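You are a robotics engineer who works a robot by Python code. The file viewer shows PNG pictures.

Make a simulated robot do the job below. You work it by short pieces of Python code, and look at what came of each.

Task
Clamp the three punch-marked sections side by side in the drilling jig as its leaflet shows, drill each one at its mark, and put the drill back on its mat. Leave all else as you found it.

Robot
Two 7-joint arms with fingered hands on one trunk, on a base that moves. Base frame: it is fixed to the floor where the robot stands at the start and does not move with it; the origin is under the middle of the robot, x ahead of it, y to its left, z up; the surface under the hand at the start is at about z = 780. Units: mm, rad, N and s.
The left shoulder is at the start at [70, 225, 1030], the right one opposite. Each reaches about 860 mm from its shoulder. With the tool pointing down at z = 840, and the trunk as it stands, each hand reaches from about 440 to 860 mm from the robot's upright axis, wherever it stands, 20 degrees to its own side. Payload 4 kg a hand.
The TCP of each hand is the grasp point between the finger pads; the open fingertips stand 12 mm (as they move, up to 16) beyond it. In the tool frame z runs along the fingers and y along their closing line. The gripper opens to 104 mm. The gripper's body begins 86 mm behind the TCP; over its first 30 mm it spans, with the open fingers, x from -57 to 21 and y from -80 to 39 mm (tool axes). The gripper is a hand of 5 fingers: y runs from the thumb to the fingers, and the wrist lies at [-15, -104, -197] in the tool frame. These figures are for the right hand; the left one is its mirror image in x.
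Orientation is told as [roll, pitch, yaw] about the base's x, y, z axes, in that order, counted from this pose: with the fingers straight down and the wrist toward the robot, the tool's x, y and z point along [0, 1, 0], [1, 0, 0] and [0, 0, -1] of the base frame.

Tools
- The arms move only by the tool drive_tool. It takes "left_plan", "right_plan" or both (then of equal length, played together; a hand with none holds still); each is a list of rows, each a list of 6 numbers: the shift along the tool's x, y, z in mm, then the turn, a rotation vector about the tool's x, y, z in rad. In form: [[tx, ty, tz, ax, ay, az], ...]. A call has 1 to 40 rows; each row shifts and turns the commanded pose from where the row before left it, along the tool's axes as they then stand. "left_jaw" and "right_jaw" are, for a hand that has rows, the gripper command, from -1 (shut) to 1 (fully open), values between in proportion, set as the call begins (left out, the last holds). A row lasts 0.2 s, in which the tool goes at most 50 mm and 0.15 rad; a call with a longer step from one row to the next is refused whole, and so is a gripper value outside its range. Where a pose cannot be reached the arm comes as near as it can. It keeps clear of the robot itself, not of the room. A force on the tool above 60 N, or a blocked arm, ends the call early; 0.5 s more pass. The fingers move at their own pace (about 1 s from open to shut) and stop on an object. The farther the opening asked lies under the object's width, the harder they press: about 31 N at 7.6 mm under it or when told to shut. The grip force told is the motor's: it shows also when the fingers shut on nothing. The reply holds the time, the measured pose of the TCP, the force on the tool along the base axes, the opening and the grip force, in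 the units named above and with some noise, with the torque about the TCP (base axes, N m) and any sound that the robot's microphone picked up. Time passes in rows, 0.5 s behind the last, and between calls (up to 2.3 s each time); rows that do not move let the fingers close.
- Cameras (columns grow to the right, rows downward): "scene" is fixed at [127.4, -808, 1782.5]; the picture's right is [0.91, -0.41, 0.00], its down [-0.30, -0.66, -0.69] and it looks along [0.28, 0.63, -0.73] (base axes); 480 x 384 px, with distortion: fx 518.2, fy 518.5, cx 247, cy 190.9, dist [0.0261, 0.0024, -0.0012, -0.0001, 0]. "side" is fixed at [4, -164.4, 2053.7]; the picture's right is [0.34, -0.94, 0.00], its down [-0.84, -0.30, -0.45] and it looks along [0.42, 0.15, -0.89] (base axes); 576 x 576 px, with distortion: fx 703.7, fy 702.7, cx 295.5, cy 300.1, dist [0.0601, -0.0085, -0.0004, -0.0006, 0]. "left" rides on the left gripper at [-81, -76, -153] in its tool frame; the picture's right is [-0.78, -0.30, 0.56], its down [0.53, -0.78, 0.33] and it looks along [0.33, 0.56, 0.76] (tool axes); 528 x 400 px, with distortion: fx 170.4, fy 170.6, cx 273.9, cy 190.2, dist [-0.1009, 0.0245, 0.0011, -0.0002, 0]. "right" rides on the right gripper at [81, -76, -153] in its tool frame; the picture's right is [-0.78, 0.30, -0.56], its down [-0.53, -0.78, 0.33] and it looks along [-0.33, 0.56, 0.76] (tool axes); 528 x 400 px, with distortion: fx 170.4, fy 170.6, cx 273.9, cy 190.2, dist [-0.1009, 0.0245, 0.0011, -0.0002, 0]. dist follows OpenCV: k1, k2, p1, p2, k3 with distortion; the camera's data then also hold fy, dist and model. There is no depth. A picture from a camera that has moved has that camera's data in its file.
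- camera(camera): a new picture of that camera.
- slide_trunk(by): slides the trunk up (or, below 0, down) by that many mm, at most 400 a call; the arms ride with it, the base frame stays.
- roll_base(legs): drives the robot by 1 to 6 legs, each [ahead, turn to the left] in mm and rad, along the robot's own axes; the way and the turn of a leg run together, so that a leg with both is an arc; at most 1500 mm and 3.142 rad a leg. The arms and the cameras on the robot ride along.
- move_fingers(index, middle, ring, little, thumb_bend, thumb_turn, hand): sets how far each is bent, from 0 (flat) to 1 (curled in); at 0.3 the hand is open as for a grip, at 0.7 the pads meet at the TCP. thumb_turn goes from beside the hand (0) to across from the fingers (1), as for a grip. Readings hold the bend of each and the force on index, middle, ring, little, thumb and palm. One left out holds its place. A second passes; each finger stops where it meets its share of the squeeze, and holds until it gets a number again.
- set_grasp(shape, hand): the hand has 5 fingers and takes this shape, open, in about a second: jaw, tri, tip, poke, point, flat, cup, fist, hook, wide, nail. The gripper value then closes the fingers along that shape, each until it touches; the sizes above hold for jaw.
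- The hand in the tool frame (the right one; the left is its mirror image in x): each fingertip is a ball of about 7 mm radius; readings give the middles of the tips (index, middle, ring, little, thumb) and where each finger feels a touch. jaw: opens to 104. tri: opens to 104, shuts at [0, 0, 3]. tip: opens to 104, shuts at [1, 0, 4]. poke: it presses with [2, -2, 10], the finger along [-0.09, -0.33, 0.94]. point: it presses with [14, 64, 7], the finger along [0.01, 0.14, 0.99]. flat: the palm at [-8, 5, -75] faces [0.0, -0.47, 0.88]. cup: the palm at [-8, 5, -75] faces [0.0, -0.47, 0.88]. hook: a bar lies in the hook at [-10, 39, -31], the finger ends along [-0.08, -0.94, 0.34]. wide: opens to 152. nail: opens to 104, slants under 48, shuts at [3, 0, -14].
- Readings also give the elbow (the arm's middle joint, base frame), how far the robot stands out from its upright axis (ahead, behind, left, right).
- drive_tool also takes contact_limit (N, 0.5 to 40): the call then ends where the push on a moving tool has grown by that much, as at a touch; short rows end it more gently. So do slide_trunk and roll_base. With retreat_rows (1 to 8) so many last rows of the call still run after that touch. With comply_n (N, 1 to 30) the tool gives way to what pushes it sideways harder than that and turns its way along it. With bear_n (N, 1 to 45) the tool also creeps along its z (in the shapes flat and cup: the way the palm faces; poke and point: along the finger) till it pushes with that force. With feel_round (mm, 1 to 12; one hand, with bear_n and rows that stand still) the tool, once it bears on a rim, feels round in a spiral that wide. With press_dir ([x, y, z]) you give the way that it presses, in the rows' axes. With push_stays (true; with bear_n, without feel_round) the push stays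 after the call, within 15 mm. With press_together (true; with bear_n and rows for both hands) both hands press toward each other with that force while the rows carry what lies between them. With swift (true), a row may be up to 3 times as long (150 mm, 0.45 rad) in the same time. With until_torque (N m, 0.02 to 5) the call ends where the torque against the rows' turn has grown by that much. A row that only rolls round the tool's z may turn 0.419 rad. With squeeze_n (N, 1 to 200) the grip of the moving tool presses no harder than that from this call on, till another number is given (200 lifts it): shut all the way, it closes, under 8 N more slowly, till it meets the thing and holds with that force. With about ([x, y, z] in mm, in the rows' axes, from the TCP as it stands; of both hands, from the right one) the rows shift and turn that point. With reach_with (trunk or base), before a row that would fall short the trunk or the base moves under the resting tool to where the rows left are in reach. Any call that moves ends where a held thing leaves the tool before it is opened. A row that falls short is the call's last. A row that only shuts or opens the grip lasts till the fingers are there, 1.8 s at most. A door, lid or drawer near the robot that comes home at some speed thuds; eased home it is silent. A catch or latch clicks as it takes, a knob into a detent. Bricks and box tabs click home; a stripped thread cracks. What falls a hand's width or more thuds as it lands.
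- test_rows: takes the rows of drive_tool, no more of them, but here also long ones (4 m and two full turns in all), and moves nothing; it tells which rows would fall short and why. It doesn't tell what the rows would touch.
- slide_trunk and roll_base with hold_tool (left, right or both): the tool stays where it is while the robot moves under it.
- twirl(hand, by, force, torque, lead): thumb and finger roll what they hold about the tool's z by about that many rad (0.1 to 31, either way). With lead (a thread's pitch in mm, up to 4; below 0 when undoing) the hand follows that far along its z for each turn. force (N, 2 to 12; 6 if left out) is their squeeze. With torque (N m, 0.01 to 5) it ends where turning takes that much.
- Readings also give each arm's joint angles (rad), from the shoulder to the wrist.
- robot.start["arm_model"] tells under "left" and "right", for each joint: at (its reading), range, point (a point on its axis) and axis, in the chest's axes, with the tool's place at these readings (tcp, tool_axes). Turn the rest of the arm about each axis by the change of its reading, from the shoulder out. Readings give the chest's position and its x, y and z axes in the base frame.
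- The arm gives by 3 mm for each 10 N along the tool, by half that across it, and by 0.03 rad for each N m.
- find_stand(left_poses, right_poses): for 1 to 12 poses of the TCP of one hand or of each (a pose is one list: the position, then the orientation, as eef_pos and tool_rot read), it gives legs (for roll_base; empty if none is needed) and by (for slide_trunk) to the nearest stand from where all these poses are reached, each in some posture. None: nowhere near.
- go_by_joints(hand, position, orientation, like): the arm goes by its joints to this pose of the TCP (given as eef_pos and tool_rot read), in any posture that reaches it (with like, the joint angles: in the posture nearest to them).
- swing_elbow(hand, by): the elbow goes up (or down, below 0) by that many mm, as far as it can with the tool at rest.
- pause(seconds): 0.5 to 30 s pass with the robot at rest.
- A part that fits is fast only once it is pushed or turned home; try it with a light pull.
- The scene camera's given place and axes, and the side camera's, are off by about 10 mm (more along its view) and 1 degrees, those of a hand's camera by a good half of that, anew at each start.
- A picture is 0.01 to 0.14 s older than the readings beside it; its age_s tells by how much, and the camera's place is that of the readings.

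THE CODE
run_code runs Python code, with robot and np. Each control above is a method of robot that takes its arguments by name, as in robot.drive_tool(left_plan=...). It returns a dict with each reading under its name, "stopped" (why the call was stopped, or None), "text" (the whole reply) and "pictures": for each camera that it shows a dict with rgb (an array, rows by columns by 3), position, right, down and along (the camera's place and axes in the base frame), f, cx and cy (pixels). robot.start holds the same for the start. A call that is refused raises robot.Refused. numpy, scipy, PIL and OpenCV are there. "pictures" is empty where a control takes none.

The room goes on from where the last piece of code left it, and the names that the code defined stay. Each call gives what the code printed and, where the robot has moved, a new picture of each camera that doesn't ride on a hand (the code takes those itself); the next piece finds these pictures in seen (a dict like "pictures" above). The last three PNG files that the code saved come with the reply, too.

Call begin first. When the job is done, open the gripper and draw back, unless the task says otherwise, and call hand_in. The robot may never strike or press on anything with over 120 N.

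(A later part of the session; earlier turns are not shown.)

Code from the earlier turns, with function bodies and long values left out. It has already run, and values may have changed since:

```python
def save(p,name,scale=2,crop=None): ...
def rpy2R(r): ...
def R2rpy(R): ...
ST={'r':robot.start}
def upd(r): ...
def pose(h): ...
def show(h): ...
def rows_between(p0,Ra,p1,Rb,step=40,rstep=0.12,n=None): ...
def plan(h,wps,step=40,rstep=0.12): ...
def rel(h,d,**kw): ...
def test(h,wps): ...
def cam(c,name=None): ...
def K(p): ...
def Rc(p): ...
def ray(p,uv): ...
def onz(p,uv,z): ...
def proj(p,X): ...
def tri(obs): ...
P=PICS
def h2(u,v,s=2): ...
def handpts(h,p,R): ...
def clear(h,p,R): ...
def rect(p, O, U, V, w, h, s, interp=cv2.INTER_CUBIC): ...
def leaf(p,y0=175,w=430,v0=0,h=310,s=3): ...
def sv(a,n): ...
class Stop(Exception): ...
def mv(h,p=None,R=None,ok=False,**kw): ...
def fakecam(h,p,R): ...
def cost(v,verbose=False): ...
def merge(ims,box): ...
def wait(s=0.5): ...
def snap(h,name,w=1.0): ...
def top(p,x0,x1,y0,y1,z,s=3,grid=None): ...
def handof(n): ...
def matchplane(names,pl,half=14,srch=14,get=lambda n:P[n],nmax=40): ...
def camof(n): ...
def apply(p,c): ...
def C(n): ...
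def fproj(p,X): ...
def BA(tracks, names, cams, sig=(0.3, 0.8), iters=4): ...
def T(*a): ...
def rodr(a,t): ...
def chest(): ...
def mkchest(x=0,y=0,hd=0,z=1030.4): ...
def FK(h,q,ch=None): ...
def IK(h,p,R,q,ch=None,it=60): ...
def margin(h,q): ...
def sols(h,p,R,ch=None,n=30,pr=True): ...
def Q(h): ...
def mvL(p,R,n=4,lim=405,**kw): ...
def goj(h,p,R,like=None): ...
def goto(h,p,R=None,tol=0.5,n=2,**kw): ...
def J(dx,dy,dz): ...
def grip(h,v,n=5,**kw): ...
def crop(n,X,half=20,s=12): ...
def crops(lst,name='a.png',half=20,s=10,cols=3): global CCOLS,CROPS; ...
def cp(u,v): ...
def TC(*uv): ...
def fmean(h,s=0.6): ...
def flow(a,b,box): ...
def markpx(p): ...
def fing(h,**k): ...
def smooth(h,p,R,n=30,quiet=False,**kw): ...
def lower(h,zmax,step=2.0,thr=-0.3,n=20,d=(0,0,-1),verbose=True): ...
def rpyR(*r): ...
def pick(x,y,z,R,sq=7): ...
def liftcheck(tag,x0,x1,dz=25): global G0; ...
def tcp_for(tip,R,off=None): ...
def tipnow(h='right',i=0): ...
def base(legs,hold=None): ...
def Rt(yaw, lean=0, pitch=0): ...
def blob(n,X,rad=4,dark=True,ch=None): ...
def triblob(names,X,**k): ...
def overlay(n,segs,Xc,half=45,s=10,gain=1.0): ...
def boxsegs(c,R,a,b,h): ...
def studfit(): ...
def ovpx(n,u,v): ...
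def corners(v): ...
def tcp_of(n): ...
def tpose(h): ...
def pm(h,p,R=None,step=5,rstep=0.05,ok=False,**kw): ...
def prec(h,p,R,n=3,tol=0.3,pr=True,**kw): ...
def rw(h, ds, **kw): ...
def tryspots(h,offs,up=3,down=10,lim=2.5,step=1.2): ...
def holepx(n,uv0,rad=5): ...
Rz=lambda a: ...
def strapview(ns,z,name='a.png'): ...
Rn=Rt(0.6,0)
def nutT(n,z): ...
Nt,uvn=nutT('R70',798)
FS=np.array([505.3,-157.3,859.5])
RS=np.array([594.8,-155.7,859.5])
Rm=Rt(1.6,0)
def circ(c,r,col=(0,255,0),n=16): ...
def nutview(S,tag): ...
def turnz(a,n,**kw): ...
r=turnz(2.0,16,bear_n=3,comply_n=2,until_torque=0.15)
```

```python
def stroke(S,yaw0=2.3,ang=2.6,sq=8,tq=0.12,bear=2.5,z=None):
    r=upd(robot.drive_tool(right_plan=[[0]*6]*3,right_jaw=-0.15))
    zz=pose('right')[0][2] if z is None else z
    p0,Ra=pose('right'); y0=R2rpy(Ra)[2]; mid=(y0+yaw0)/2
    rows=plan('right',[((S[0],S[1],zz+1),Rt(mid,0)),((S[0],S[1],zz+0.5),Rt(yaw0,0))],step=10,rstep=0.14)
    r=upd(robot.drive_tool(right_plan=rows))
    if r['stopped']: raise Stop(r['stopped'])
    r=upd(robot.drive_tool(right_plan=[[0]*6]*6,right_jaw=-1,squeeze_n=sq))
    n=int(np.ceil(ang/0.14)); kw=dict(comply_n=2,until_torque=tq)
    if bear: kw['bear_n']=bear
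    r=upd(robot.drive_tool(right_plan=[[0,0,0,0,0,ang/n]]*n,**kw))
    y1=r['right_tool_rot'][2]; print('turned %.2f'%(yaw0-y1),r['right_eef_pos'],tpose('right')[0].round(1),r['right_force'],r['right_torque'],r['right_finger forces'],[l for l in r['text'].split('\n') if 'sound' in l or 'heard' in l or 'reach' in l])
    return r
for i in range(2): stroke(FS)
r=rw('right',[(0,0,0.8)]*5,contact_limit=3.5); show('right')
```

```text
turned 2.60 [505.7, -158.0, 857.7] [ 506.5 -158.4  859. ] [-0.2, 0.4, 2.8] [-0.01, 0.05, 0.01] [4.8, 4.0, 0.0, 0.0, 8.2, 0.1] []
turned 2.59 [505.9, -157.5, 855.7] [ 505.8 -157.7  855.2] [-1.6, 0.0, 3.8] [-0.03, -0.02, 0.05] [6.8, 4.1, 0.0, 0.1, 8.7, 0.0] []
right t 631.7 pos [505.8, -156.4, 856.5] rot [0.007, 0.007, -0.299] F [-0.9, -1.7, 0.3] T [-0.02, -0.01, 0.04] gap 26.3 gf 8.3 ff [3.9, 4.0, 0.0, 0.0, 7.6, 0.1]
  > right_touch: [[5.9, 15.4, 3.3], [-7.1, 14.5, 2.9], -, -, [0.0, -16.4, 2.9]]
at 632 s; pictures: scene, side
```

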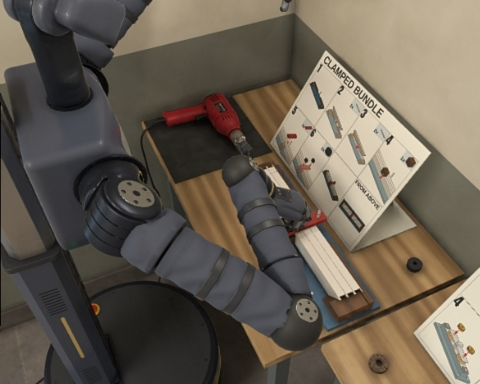

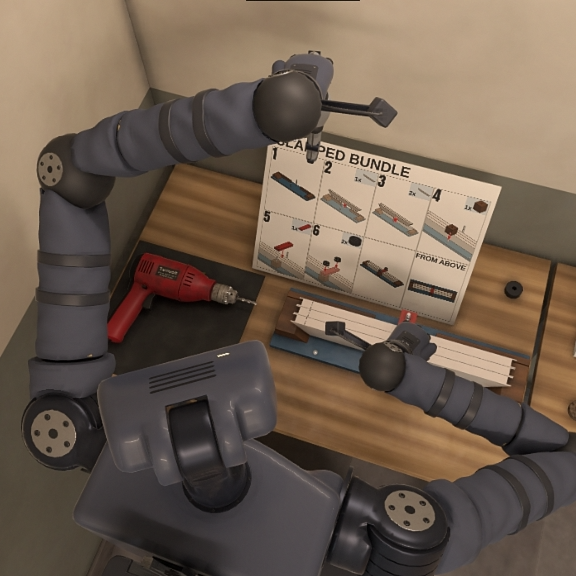

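```python
r=rw('right',[(0,0,0.7)]*6,contact_limit=3); show('right'); print(fmean('right',1))
rw('right',[(0,0,-1)],contact_limit=3)
grip('right',-0.1,5)
rw('right',[(0,0,10)]*5,contact_limit=4)
mv('right',(640,-330,900),Rn); snap('right','R74'); P['s29']=cam('side')
mv('right',(748.1,-336.2,830),Rn,step=25); snap('right','R75'); print(onz(C('R75'),blob('R75',(748,-336,798),rad=2),798),tcp_of('R75')[0],pose('right')[0])
segs=circ(np.array([505.3,-157.3,860]),16.5)+circ(np.array([505.3,-157.3,842]),16.5)
sv(np.hstack([overlay('R74',segs,FS,half=35,s=8,gain=1.5),overlay('s29',segs,FS,half=20,s=14,gain=1.5)]),'a.png')
```

```text
STOPPED: stopped in row 3 (right hand): the force on the tool changed by as much as was asked; the commanded pose now lies on the row's line, as far along as the tool got
right t 632.7 pos [505.6, -156.2, 856.7] rot [0.008, 0.005, -0.299] F [0.2, -1.8, -0.5] T [-0.01, -0.02, 0.01] gap 25.1 gf 7.9 ff [3.6, 3.1, 0.0, 0.0, 7.0, 0.0]
  > right_touch: [[7.1, 15.1, 3.7], [-7.9, 14.7, 4.2], -, -, [0.0, -16.8, 3.0]]
[ 0.65 -1.71 -0.22]
right t 636.4 pos [506.5, -157.0, 855.0] rot [0.007, 0.005, -0.299] F [-0.9, 0.5, 0.6] T [0.02, -0.02, 0.04] gap 47.2 gf 0.1 ff [0.7, 0.0, 0.0, 0.1, 0.0, 0.0]
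  > right_touch: [[13.2, 31.9, 11.8], -, -, -, -]
[0.52, 0.52, 0.95, 0.96, 0.53, 1.0] [[9.4, 30.3, 4.4], [-9.2, 30.1, 3.5], [-24.4, -7.1, -55.9], [-36.0, -8.8, -62.1], [-0.1, -32.5, 2.8]]
right t 641.0 pos [642.2, -332.8, 903.1] rot [0.0, -0.004, 0.603] F [-0.6, 0.2, -0.2] T [0.0, 0.0, -0.02] gap 46.9 gf 0.1 ff [0.1, 0.1, 0.0, 0.0, 0.0, 0.0]
right t 643.6 pos [746.0, -335.9, 826.6] rot [-0.002, 0.007, 0.602] F [0.0, -0.8, -0.2] T [-0.02, 0.02, 0.01] gap 46.9 gf 0.0 ff [0.0, 0.0, 0.0, 0.0, 0.0, 0.0]
[ 748.115 -336.299  798.   ] [ 745.05  -335.403  827.621] [ 745.6 -335.9  826.7]
at 645 s; pictures: scene, side, a.png
```

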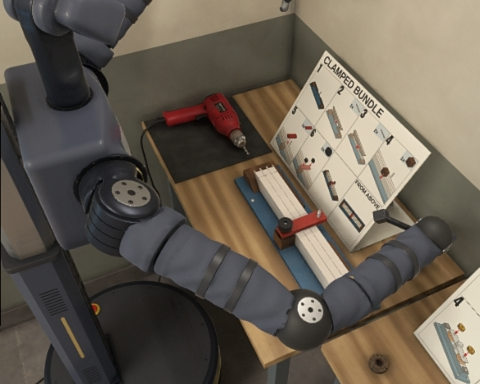

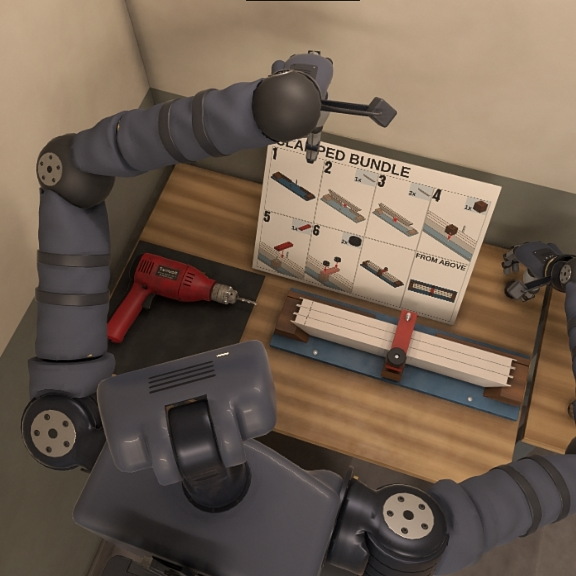

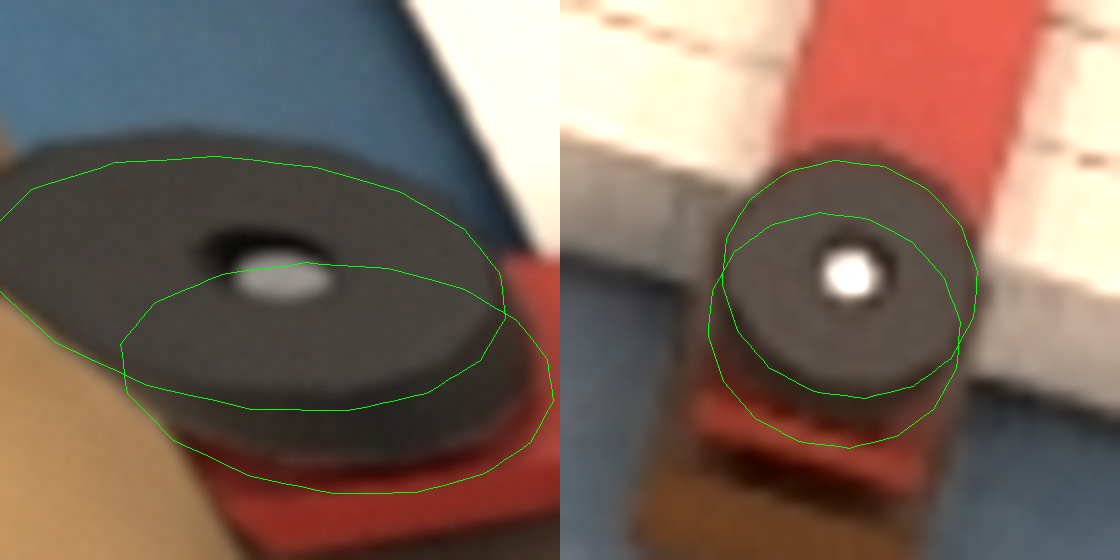

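```python
goto('right',(748.1,-336.2,812),Rn,n=1,step=8)
mv('right',(748.1,-336.2,794.8),Rn,step=3,contact_limit=3)
grip('right',-1,10,squeeze_n=8)
snap('right','R76',0.5); Nt,uvn=nutT('R76',798); print(Nt,uvn)
Nt=np.array([-0.8,-0.2,Nt[2]])
smooth('right',(720,-335,885),None,10,quiet=True)
smooth('right',(620,-290,895),Rt(1.2,0),14,quiet=True)
smooth('right',(594.3,-155.7,890),Rm,18)
smooth('right',(594.3,-155.7,880),Rm,5)
nutview(RS,'77')
```

```text
right t 646.5 pos [749.8, -337.5, 813.0] rot [-0.002, 0.001, 0.6] F [-0.7, -0.4, 1.0] T [0.0, -0.01, 0.03] gap 46.9 gf 0.0 ff [0.1, 0.0, 0.0, 0.0, 0.0, 0.0]
right t 648.2 pos [746.6, -333.8, 796.2] rot [0.0, 0.001, 0.6] F [0.5, -0.7, -0.8] T [-0.01, 0.02, 0.01] gap 46.9 gf 0.1 ff [0.1, 0.1, 0.1, 0.0, 0.0, 0.0]
right t 651.2 pos [746.7, -333.8, 796.7] rot [-0.002, 0.001, 0.6] F [0.1, -0.3, 0.0] T [0.01, 0.02, -0.04] gap 26.0 gf 7.7 ff [1.9, 4.7, 0.0, 0.0, 6.6, 0.1]
  > right_touch: [[4.9, 12.0, 3.0], [-7.5, 15.8, 4.0], -, -, [-2.5, -16.2, 3.3]]
[0.64, 0.6, 1.0, 1.0, 0.59, 1.0] [[8.4, 16.2, 2.7], [-9.1, 21.4, 3.6], [-24.8, -5.3, -65.2], [-36.7, -6.3, -70.8], [0.0, -22.0, 3.4]]
[-6.247 -0.734 -1.491] [279.696 225.778]
right t 661.3 pos [596.2, -155.0, 890.9] rot [0.004, -0.003, 1.6] F [0.1, -0.3, -0.8] T [0.02, -0.02, 0.02] gap 23.5 gf 8.3 ff [1.7, 5.3, 0.1, 0.0, 6.9, 0.0]
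  > right_touch: [[5.1, 11.8, 4.4], [-8.4, 16.1, 3.7], -, -, [-1.4, -16.9, 3.1]]
right t 662.6 pos [593.4, -157.0, 879.7] rot [-0.004, 0.0, 1.602] F [0.1, 1.2, 0.3] T [0.01, 0.02, 0.0] gap 24.3 gf 8.1 ff [1.9, 5.7, 0.1, 0.0, 7.1, 0.0]
  > right_touch: [[5.2, 11.4, 3.8], [-6.5, 16.1, 3.9], -, -, [-2.6, -16.2, 3.6]]
nut top [ 593.056 -157.737  880.49 ] [ 593.4 -157.1  879.8] [279.097 225.056]
at 664 s; pictures: scene, side, a.png
```

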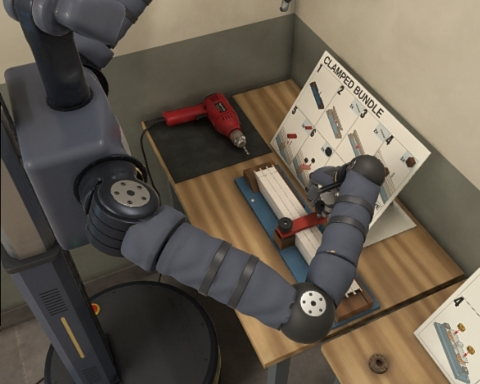

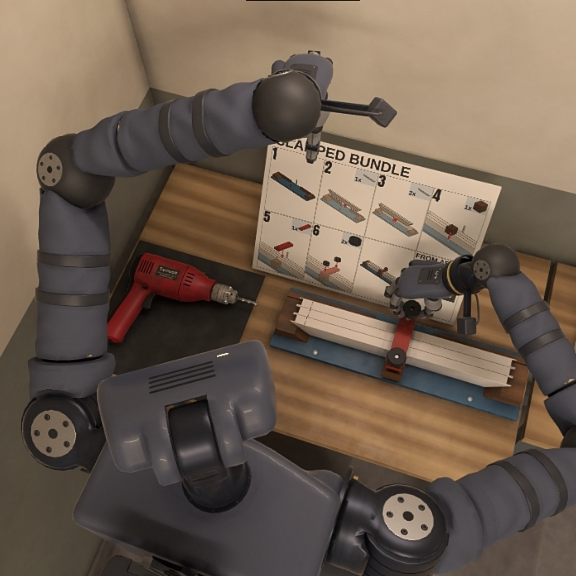

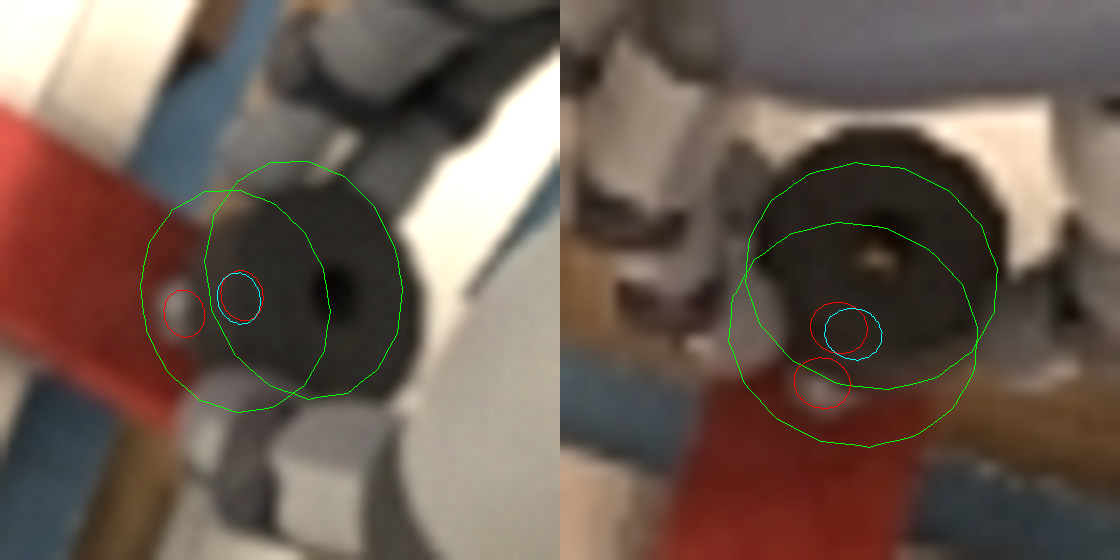

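```python
pc,Rcc=tcp_of('R77'); Nt,uvn=nutT('R77',pc[2]+1.8); print(Nt,pc+Rcc@Nt)
d=RS-(pc+Rcc@Nt); print(d)
rw('right',[(d[0]/2,d[1]/2,0.5)]*2+[(0,0,0)])
nutview(RS,'78')
```

```text
[-5.065 -0.502 -1.793] [ 597.328 -157.91   880.798]
[ -2.528   2.21  -21.298]
nut top [ 594.78  -155.383  882.412] [ 590.2 -153.9  880.7] [279.129 225.043]
at 665 s; pictures: scene, side, a.png
```

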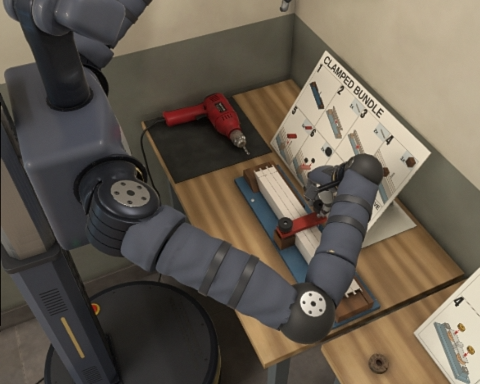

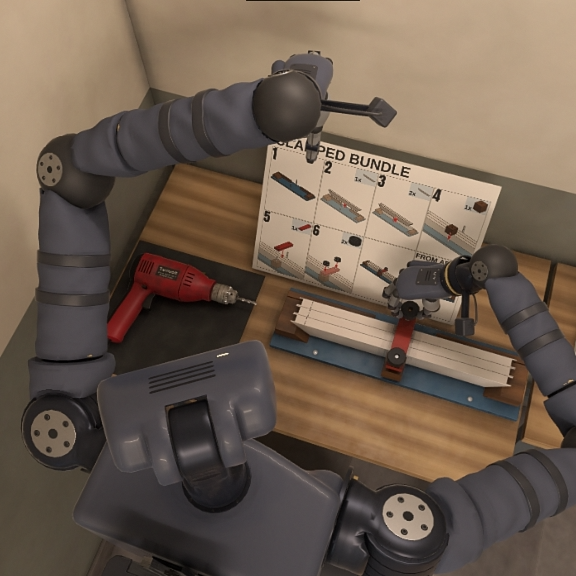

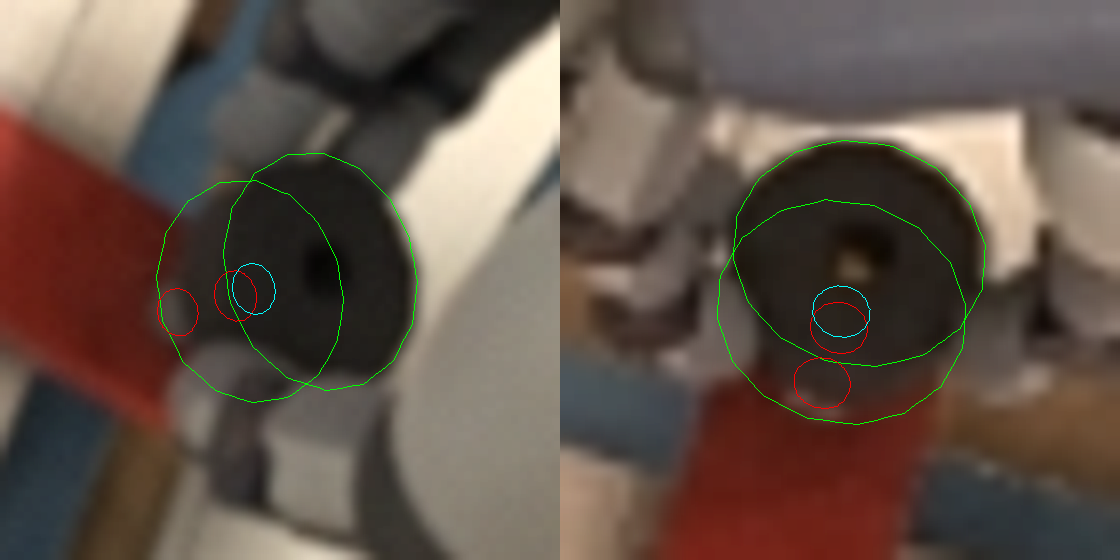

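```python
r=rw('right',[(0,0,-1)]*22,contact_limit=2.5,comply_n=1.5); show('right'); print(tpose('right')[0],fmean('right',1))
nutview(RS,'79')
```

```text
STOPPED: stopped in row 19 (right hand): the force on the tool changed by as much as was asked; the commanded pose now lies on the row's line, as far along as the tool got
right t 669.5 pos [590.8, -154.9, 863.0] rot [-0.004, 0.002, 1.602] F [-0.9, -0.4, -1.9] T [0.04, 0.01, -0.02] gap 26.1 gf 7.8 ff [2.9, 4.6, 0.0, 0.0, 7.2, 0.0]
  > right_touch: [[4.6, 12.3, 3.1], [-7.7, 16.3, 3.9], -, -, [-0.7, -15.6, 2.9]]
[ 588.483 -155.551  863.178] [-1.48  0.04 -1.87]
nut top [ 593.589 -155.885  865.024] [ 590.8 -155.   863.1] [279.99  224.304]
at 671 s; pictures: scene, side, a.png
```

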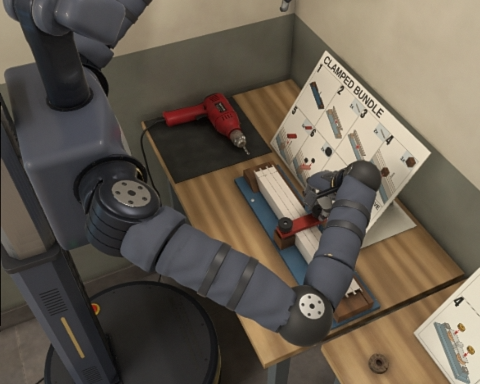

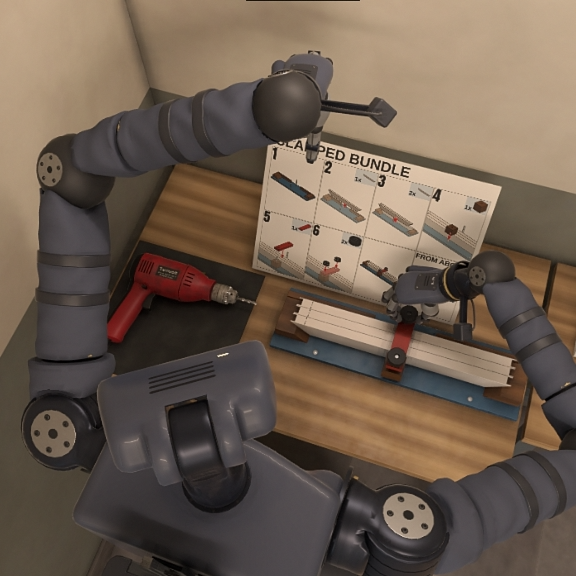

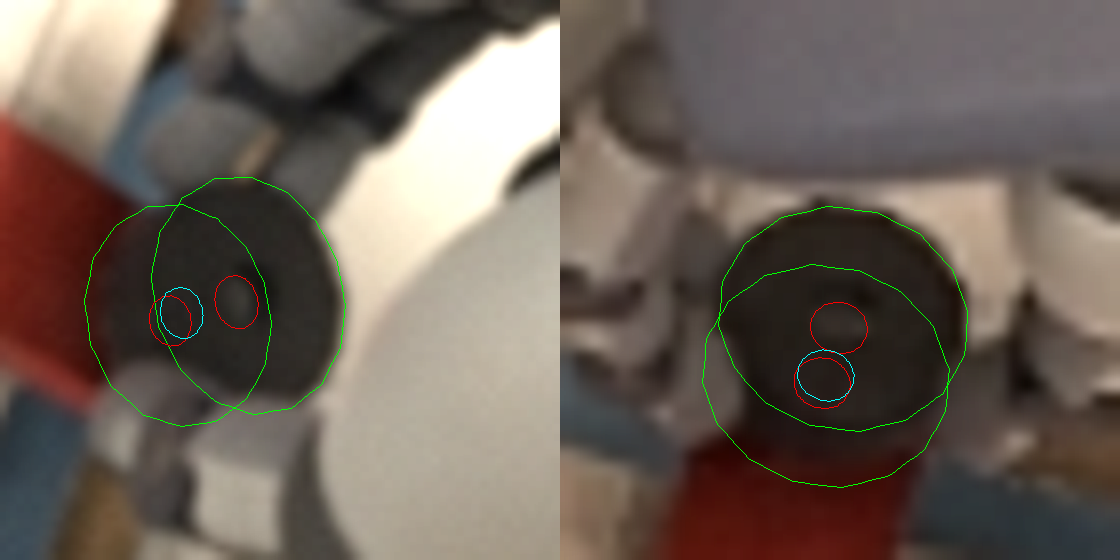

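```python
for i in range(4):
    r=stroke(RS,z=859.5-0.5*i,bear=2)
    if r['stopped']: break
```

```text
turned 2.60 [595.6, -155.6, 859.5] [ 594.3 -156.2  860. ] [1.1, -1.7, 2.7] [0.0, -0.03, 0.03] [3.9, 5.8, 0.0, 0.0, 7.2, 0.1] []
turned 2.61 [595.6, -155.6, 859.7] [ 594.4 -156.5  859.5] [1.1, 0.1, 1.2] [0.0, -0.01, 0.02] [5.2, 5.0, 0.0, 0.0, 7.9, 0.0] []
turned 2.60 [594.7, -154.3, 858.9] [ 594.8 -156.3  857.6] [2.7, -0.9, 3.0] [0.03, 0.0, 0.05] [6.6, 4.8, 0.0, 0.0, 7.7, 0.0] []
turned 2.60 [595.4, -155.9, 856.7] [ 594.8 -156.6  854.6] [0.2, 0.2, 3.2] [0.0, 0.01, 0.05] [4.7, 4.0, 0.0, 0.0, 8.5, 0.0] []
at 719 s; pictures: scene, side
```

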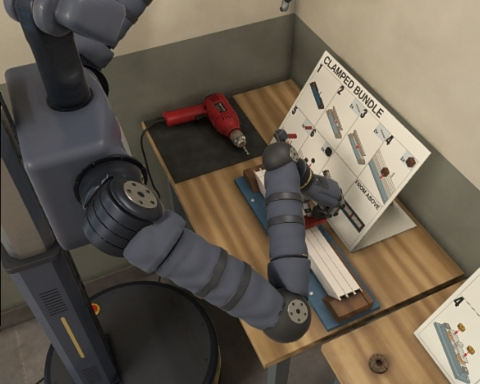

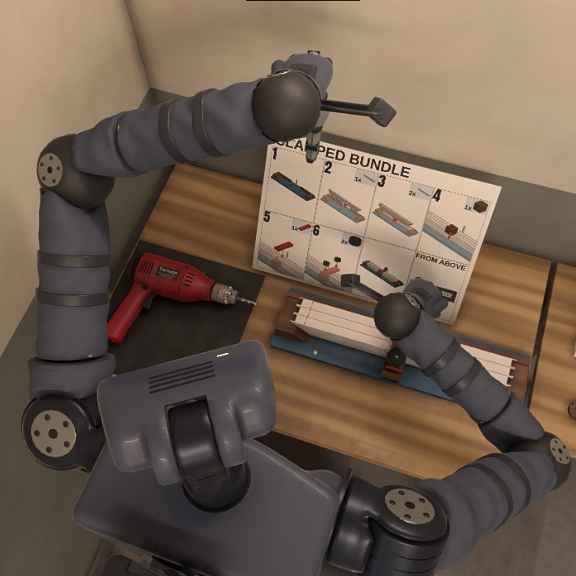

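```python
for i in range(5):
    r=stroke(RS,z=858.8,bear=0,sq=12,tq=0.1)
    if r['stopped']: break
grip('right',-0.1,5)
rw('right',[(0,0,10)]*5,contact_limit=4)
mv('right',(600,-330,880),Rt(0.8,0)); snap('right','R80'); P['s30']=cam('side')
segs=sum([circ(np.array([S[0],S[1],z]),16.5) for S in(FS,RS) for z in(860,842)],[])
sv(overlay('R80',segs,(FS+RS)/2,half=100,s=5,gain=1.5),'a.png')
```

```text
turned 2.61 [595.5, -153.6, 858.5] [ 594.3 -153.1  858.7] [2.6, 0.9, 0.4] [-0.03, -0.01, 0.04] [5.3, 5.4, 0.0, 0.0, 7.6, 0.1] []
turned 2.60 [594.8, -155.9, 860.4] [ 595.6 -155.6  861.1] [3.1, -0.2, -0.2] [0.01, -0.04, 0.02] [6.9, 7.0, 0.0, 0.0, 10.3, 0.0] []
turned 2.60 [596.0, -157.1, 858.5] [ 594.9 -158.4  856.8] [-2.4, -4.5, 0.7] [-0.03, 0.0, 0.04] [5.2, 5.7, 0.1, 0.0, 12.1, 0.1] []
turned 2.60 [596.0, -159.3, 860.3] [ 596.6 -158.9  859.5] [-3.5, -2.0, -0.1] [-0.04, 0.01, 0.11] [5.3, 5.2, 0.0, 0.1, 13.9, 0.1] []
STOPPED: stopped in row 3 (right hand): the torque grew by the amount asked; the commanded pose is now the measured one
turned 0.30 [597.1, -153.0, 857.8] [ 596.8 -154.1  857.8] [1.6, -0.5, 0.1] [-0.01, -0.01, 0.13] [7.2, 3.6, 0.0, 0.0, 12.6, 0.0] []
right t 783.9 pos [596.9, -153.3, 858.9] rot [0.002, 0.005, 1.995] F [-0.3, 0.2, -0.1] T [0.01, -0.01, 0.01] gap 46.1 gf 0.0 ff [0.1, 0.0, 0.0, 0.0, 0.0, 0.0]
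[0.52, 0.52, 0.95, 0.96, 0.52, 1.0] [[8.9, 29.6, 3.4], [-9.4, 30.1, 3.4], [-24.8, -6.8, -55.8], [-35.6, -7.6, -62.4], [-0.3, -31.7, 3.5]]
right t 789.0 pos [599.2, -329.7, 880.8] rot [0.002, 0.002, 0.793] F [-0.2, 0.4, 0.2] T [-0.01, 0.0, -0.02] gap 46.1 gf 0.0 ff [0.1, 0.0, 0.0, 0.0, 0.1, 0.0]
at 790 s; pictures: scene, side, a.png
```

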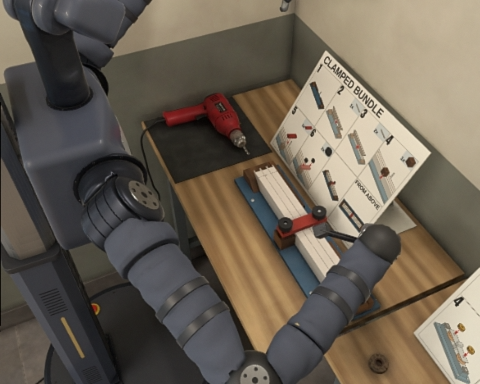

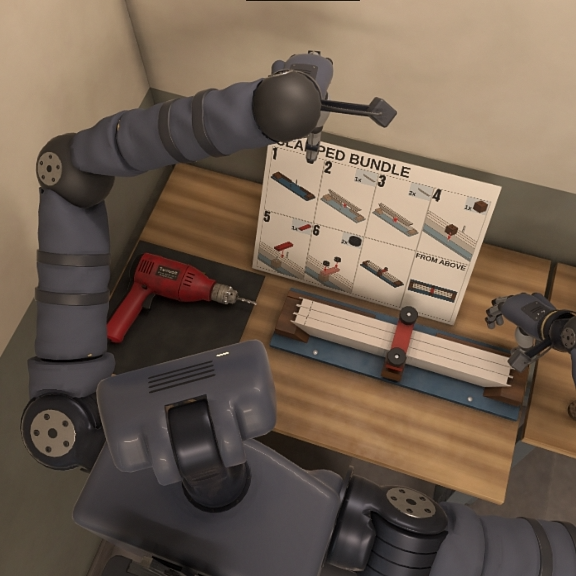

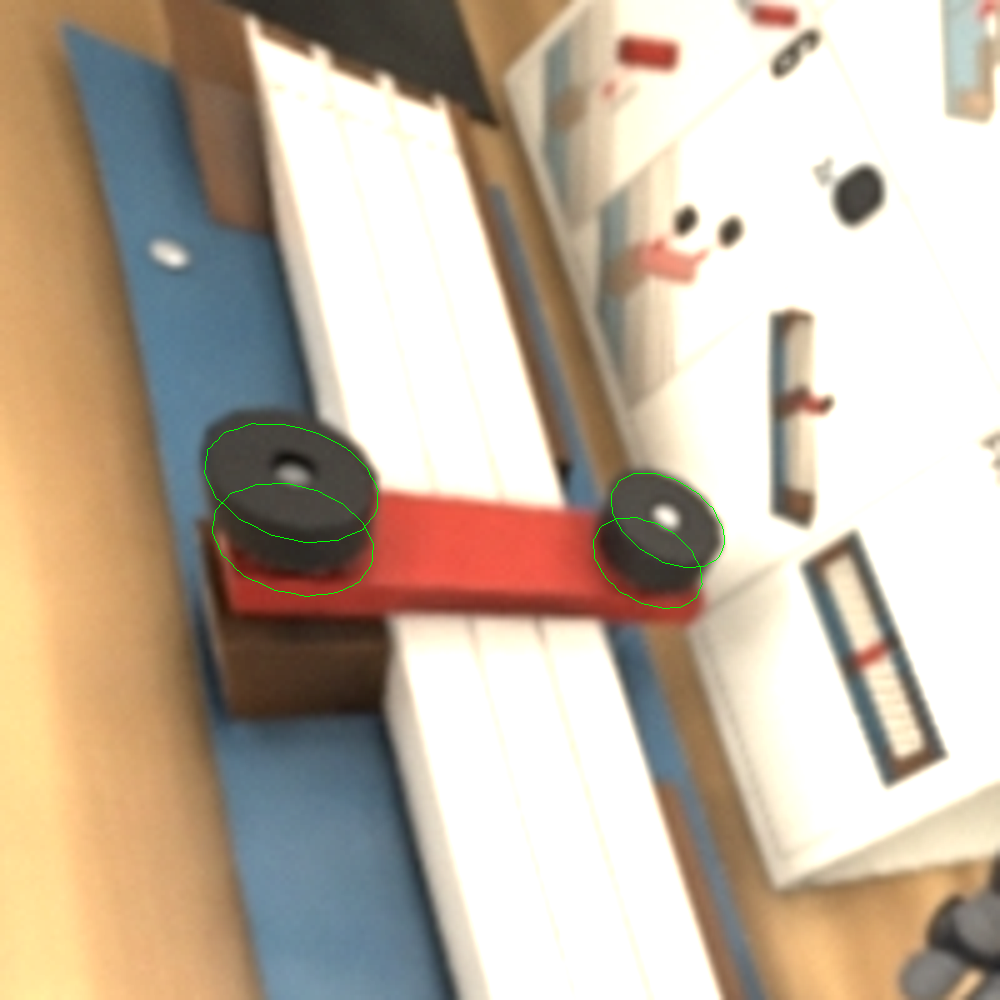

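```python
show('right'); show('left')
print(FS,RS)
print(ST['r']['text'])
```

```text
right t 790.0 pos [599.1, -329.5, 880.7] rot [0.002, 0.002, 0.797] F [-1.0, -0.1, 0.1] T [-0.01, -0.04, 0.01] gap 46.1 gf 0.2 ff [0.1, 0.0, 0.0, 0.0, 0.0, 0.0]
left t 790.0 pos [630.7, 43.0, 1292.4] rot [-0.009, -0.194, 0.203] F [-0.3, -0.8, -0.1] T [-0.02, 0.0, -0.05] gap 103.8 gf 0.1 ff [0.0, 0.0, 0.1, 0.0, 0.0, 0.0]
[ 505.3 -157.3  859.5] [ 594.8 -155.7  859.5]
time: 790.0
left_eef_pos: [630.7, 43.0, 1292.4]
left_tool_rot: [-0.009, -0.194, 0.203]
left_force: [-0.3, -0.8, -0.1]
left_mean force: [0.13, -0.02, 0.08]
left_torque: [-0.02, 0.0, -0.05]
left_finger_gap: 103.8
left_gripper_force: 0.1
left_shape: jaw
left_bend: [0.3, 0.3, 0.3, 0.3, 0.3, 0.97]
left_finger forces: [0.0, 0.0, 0.1, 0.0, 0.0, 0.0]
left_fingertips: [[-6.2, 58.3, 3.5], [11.1, 59.1, 4.2], [27.4, 59.9, -0.2], [43.7, 57.4, -18.7], [-0.3, -58.9, 1.4]]
left_joint angles: [2.166, 0.279, -1.286, 1.449, 1.248, -1.885, 1.241]
left_elbow: [423.4, 295.4, 1315.8]
right_eef_pos: [599.1, -329.5, 880.7]
right_tool_rot: [0.002, 0.002, 0.797]
right_force: [-1.0, -0.1, 0.1]
right_mean force: [-0.04, -0.01, 0.11]
right_torque: [-0.01, -0.04, 0.01]
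right_finger_gap: 46.1
right_gripper_force: 0.2
right_shape: tri
right_bend: [0.52, 0.52, 0.95, 0.96, 0.52, 1.0]
right_finger forces: [0.1, 0.0, 0.0, 0.0, 0.0, 0.0]
right_fingertips: [[9.7, 30.2, 3.4], [-8.4, 30.5, 4.6], [-24.8, -6.8, -55.8], [-35.6, -7.6, -62.4], [-0.3, -31.7, 3.5]]
right_joint angles: [0.698, 1.223, -0.67, 1.815, 1.562, -1.086, -0.393]
right_elbow: [253.7, -532.3, 1047.8]
trunk travel left (down, up): [-626.0, 314.0]
robot x, y, heading: [91.7, -0.5, -0.005]
stands out: [610.0, 270.0, 370.0, 605.0]
chest position: [90.9, 0.4, 1132.3]
chest axes: [[1.0, -0.0022, -0.0002], [0.0022, 1.0, 0.0001], [0.0002, -0.0001, 1.0]]
stops so far: 1
at 790 s; pictures: none, as the robot has not moved
```

```python
mv('right',(599,-329.5,905),None)
smooth('right',(FS[0],FS[1],895),Rt(1.3,0),n=14)
p=snap('right','Rn1'); save(p,'a.png',2)
s=cam('side','sn1'); save(s,'b.png',2)
```

```text
right t 790.7 pos [597.9, -329.3, 904.7] rot [0.004, 0.002, 0.797] F [0.3, 0.0, -0.4] T [-0.02, 0.01, 0.05] gap 46.1 gf 0.2 ff [0.0, 0.1, 0.0, 0.1, 0.0, 0.0]
right t 793.7 pos [503.0, -157.1, 893.6] rot [-0.004, -0.001, 1.3] F [0.3, -0.9, 0.1] T [-0.04, 0.02, -0.01] gap 46.1 gf 0.1 ff [0.0, 0.0, 0.1, 0.1, 0.0, 0.1]
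at 795 s; pictures: scene, side, a.png, b.png
```

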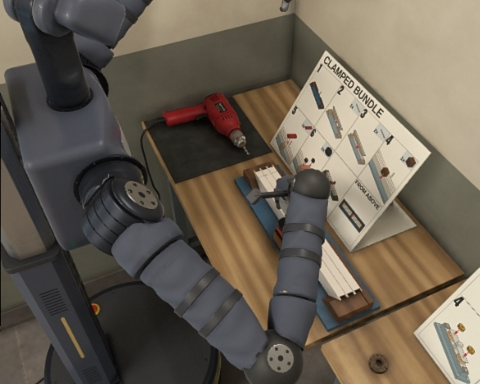

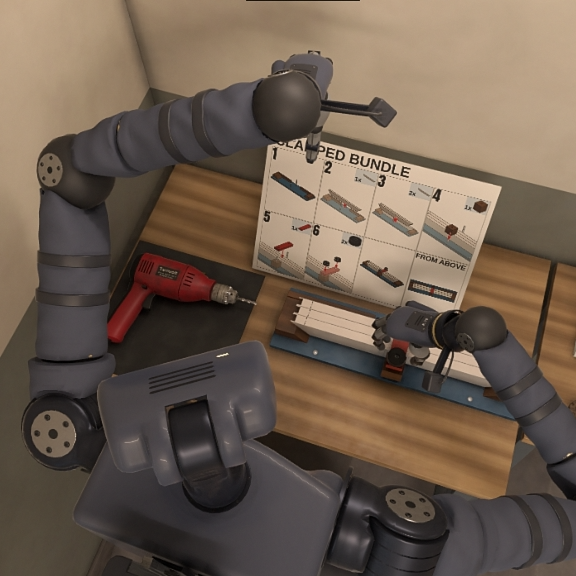

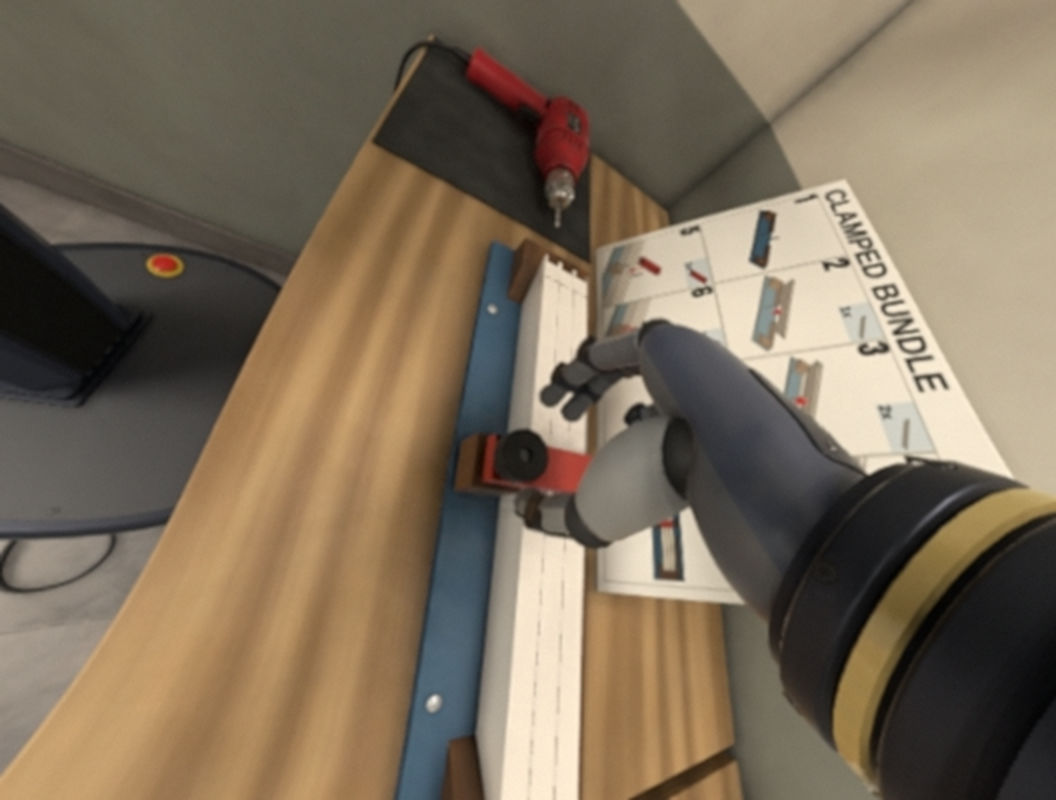

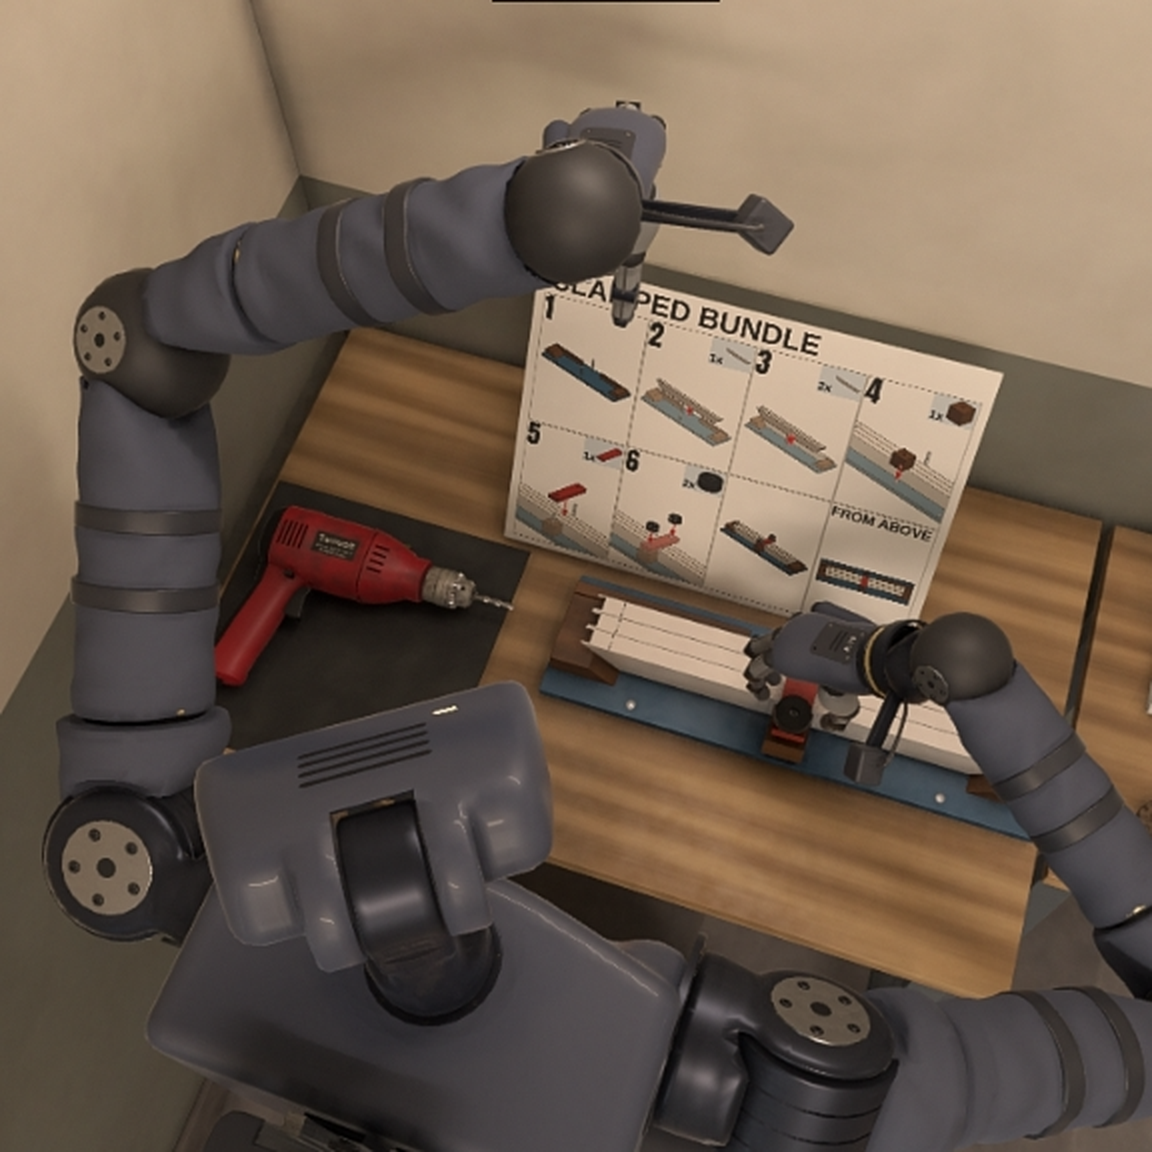

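```python
mv('right',(FS[0],FS[1],860),Rt(1.3,0),contact_limit=4)
for i in range(4):
    r=stroke(FS,z=858.8,bear=0,sq=12,tq=0.1)
    if r['stopped']: print('STOP',r['stopped']); break
```

```text
right t 796.5 pos [509.3, -158.4, 859.9] rot [-0.004, -0.001, 1.299] F [-0.6, 0.5, -0.1] T [0.01, -0.03, 0.02] gap 46.1 gf 0.1 ff [0.1, 0.1, 0.0, 0.0, 0.1, 0.0]
turned 2.60 [505.7, -156.3, 859.7] [ 505.5 -156.7  859.7] [2.8, 0.8, 1.1] [0.01, -0.02, 0.03] [8.0, 6.2, 0.0, 0.0, 10.6, 0.0] []
turned 2.61 [505.2, -156.7, 858.3] [ 505.7 -157.4  858.1] [2.7, 2.8, -0.1] [0.03, 0.03, 0.06] [7.3, 4.3, 0.0, 0.0, 8.7, 0.0] []
turned 2.60 [504.6, -157.9, 859.8] [ 504.9 -157.9  859.1] [-0.8, 0.2, -0.5] [-0.02, 0.01, 0.04] [6.3, 6.3, 0.0, 0.0, 12.1, 0.0] []
turned 2.60 [505.9, -157.6, 857.3] [ 506.5 -157.   857.1] [-0.1, -1.2, 0.2] [0.03, 0.0, 0.08] [5.5, 6.3, 0.0, 0.0, 12.0, 0.0] []
at 843 s; pictures: scene, side
```

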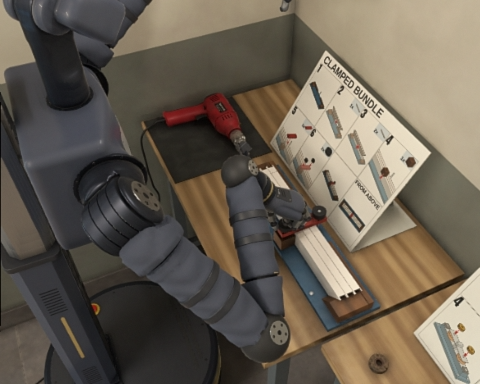

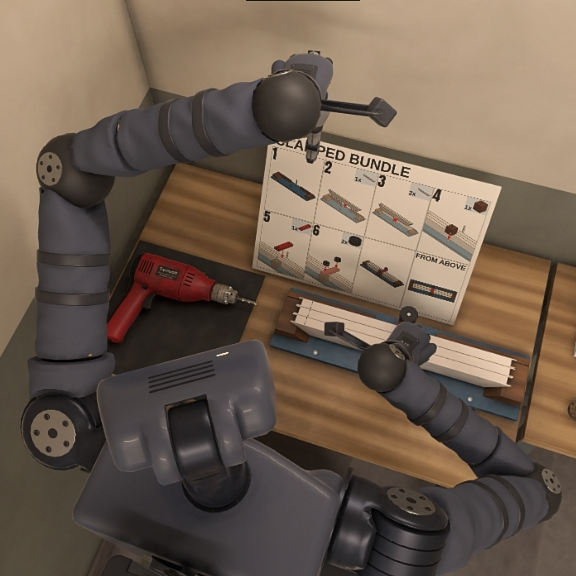

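```python
for i in range(3):
    r=stroke(FS,z=858.3,bear=0,sq=12,tq=0.1)
    if r['stopped']: print('STOP',r['stopped']); break
print(r['text'])
```

```text
STOPPED: stopped in row 10 (right hand): the torque grew by the amount asked; the commanded pose is now the measured one
turned 1.28 [505.7, -158.3, 857.3] [ 506.8 -157.5  857.4] [0.2, -1.3, 0.6] [-0.01, 0.02, 0.15] [6.2, 5.2, 0.1, 0.0, 11.7, 0.0] []
STOP stopped in row 10 (right hand): the torque grew by the amount asked; the commanded pose is now the measured one
time: 855.5
left_eef_pos: [630.6, 44.0, 1291.3]
left_tool_rot: [-0.009, -0.193, 0.204]
left_force: [0.2, 0.9, 0.1]
left_torque: [0.02, -0.02, 0.02]
left_finger_gap: 103.8
left_gripper_force: 0.1
left_shape: jaw
left_bend: [0.3, 0.3, 0.3, 0.3, 0.3, 0.97]
left_finger forces: [0.0, 0.0, 0.1, 0.0, 0.0, 0.0]
left_fingertips: [[-6.2, 58.3, 3.5], [11.1, 59.1, 4.2], [27.4, 59.9, -0.2], [43.7, 57.4, -18.7], [-0.3, -58.9, 1.4]]
left_joint angles: [2.168, 0.279, -1.285, 1.445, 1.248, -1.885, 1.239]
left_elbow: [424.9, 298.0, 1318.8]
right_eef_pos: [505.7, -158.3, 857.3]
right_tool_rot: [0.001, -0.005, 1.022]
right_force: [0.2, -1.3, 0.6]
right_torque: [-0.01, 0.02, 0.15]
right_finger_gap: 25.5
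right_gripper_force: 11.4
right_shape: tri
right_bend: [0.6, 0.61, 1.0, 1.0, 0.59, 1.0]
right_finger forces: [6.2, 5.2, 0.1, 0.0, 11.7, 0.0]
right_fingertips: [[9.0, 20.2, 4.3], [-9.0, 19.1, 3.3], [-24.7, -3.3, -64.9], [-36.4, -5.1, -70.0], [1.1, -21.6, 3.6]]
right_touch: [[7.0, 14.3, 4.4], [-7.0, 14.6, 4.0], -, -, [0.9, -16.8, 3.2]]
right_joint angles: [0.71, 1.047, -0.855, 2.239, 1.225, -1.103, -0.014]
right_elbow: [282.7, -504.7, 1005.5]
right joints allow a turn about the tool's z of: [1.396, -3.491]
trunk travel left (down, up): [-627.0, 313.0]
robot x, y, heading: [91.7, -0.5, -0.005]
stands out: [610.0, 270.0, 370.0, 580.0]
chest position: [89.9, -0.4, 1132.4]
chest axes: [[1.0, -0.0022, -0.0003], [0.0022, 1.0, 0.0002], [0.0003, -0.0002, 1.0]]
stops so far: 1
stopped in row 10 (right hand): the torque grew by the amount asked; the commanded pose is now the measured one
at 856 s; pictures: scene, side
```

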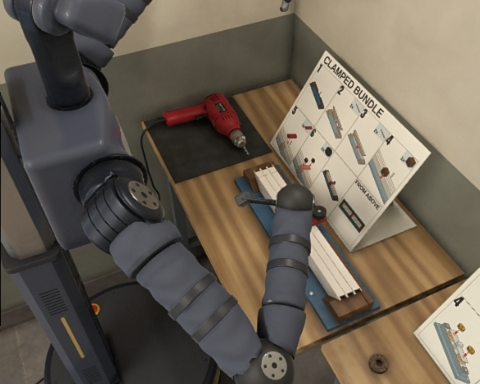

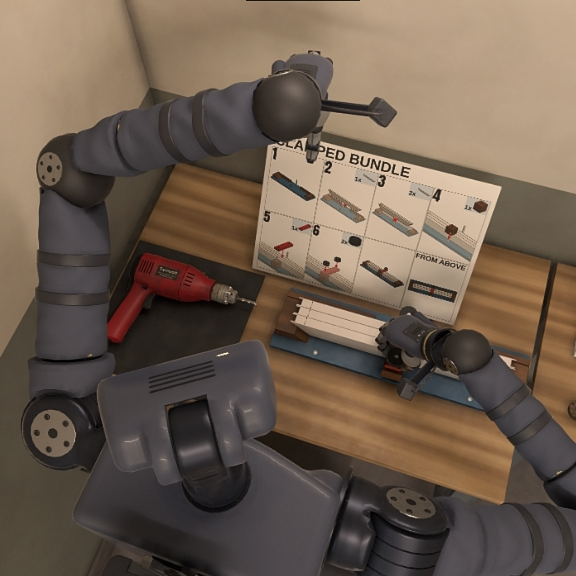

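```python
def snd(r): return [l for l in r['text'].split('\n') if 'sound' in l.lower() or 'heard' in l.lower() or 'micro' in l.lower()]
r=upd(robot.drive_tool(right_plan=[[0]*6]*5,right_jaw=-1,squeeze_n=26)); show('right')
def tighten(n=8,lim=0.4,a=0.12):
    for i in range(n):
        r=upd(robot.drive_tool(right_plan=[[0,0,0,0,0,a/2]]*2+[[0]*6]*2,comply_n=4))
        print('yaw %.3f'%r['right_tool_rot'][2],r['right_eef_pos'],'T',r['right_torque'],'F',r['right_force'],r['right_finger forces'],r['right_fingertips'][0],r['right_fingertips'][4],snd(r),r['stopped'])
        if r['stopped'] or r['right_torque'][2]>lim: break
tighten(6,0.38)
```

```text
right t 856.6 pos [506.0, -158.6, 857.2] rot [0.001, -0.004, 1.02] F [1.7, -1.9, 0.1] T [-0.01, 0.02, 0.11] gap 21.9 gf 26.2 ff [12.5, 12.1, 0.1, 0.0, 25.2, 0.0]
  > right_touch: [[8.6, 14.7, 4.7], [-6.7, 14.5, 4.4], -, -, [0.7, -17.8, 2.4]]
yaw 0.899 [505.4, -158.4, 857.3] T [0.01, 0.0, 0.17] F [1.3, -2.0, 1.2] [12.4, 13.3, 0.1, 0.1, 25.7, 0.1] [8.8, 18.3, 3.6] [-0.8, -20.0, 2.6] [] None
yaw 0.778 [505.6, -158.1, 857.1] T [0.0, 0.0, 0.12] F [0.8, -0.5, 0.5] [12.5, 13.2, 0.0, 0.1, 23.3, 0.1] [8.8, 18.3, 3.6] [2.4, -21.8, 2.8] [] None
yaw 0.660 [505.4, -157.9, 857.0] T [-0.07, 0.02, 0.15] F [0.4, -0.1, 1.0] [12.4, 14.1, 0.0, 0.0, 23.7, 0.1] [9.2, 18.3, 4.4] [2.4, -20.7, 3.6] [] None
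yaw 0.538 [505.4, -157.9, 857.0] T [-0.03, -0.04, 0.14] F [-0.7, -0.2, 1.0] [11.9, 14.1, 0.1, 0.1, 24.7, 0.0] [9.2, 18.3, 4.4] [1.1, -20.3, 3.1] [] None
yaw 0.422 [506.7, -156.0, 857.5] T [-0.01, -0.04, 0.19] F [-0.8, -0.3, -0.3] [12.1, 14.7, 0.0, 0.0, 24.8, 0.0] [8.9, 18.2, 2.9] [-0.6, -20.6, 3.2] [] None
yaw 0.299 [506.9, -156.4, 857.5] T [0.01, -0.01, 0.2] F [0.0, 1.1, 0.3] [12.8, 13.7, 0.0, 0.1, 24.1, 0.0] [8.9, 18.2, 2.9] [-0.4, -21.0, 3.0] [] None
at 863 s; pictures: scene, side
```

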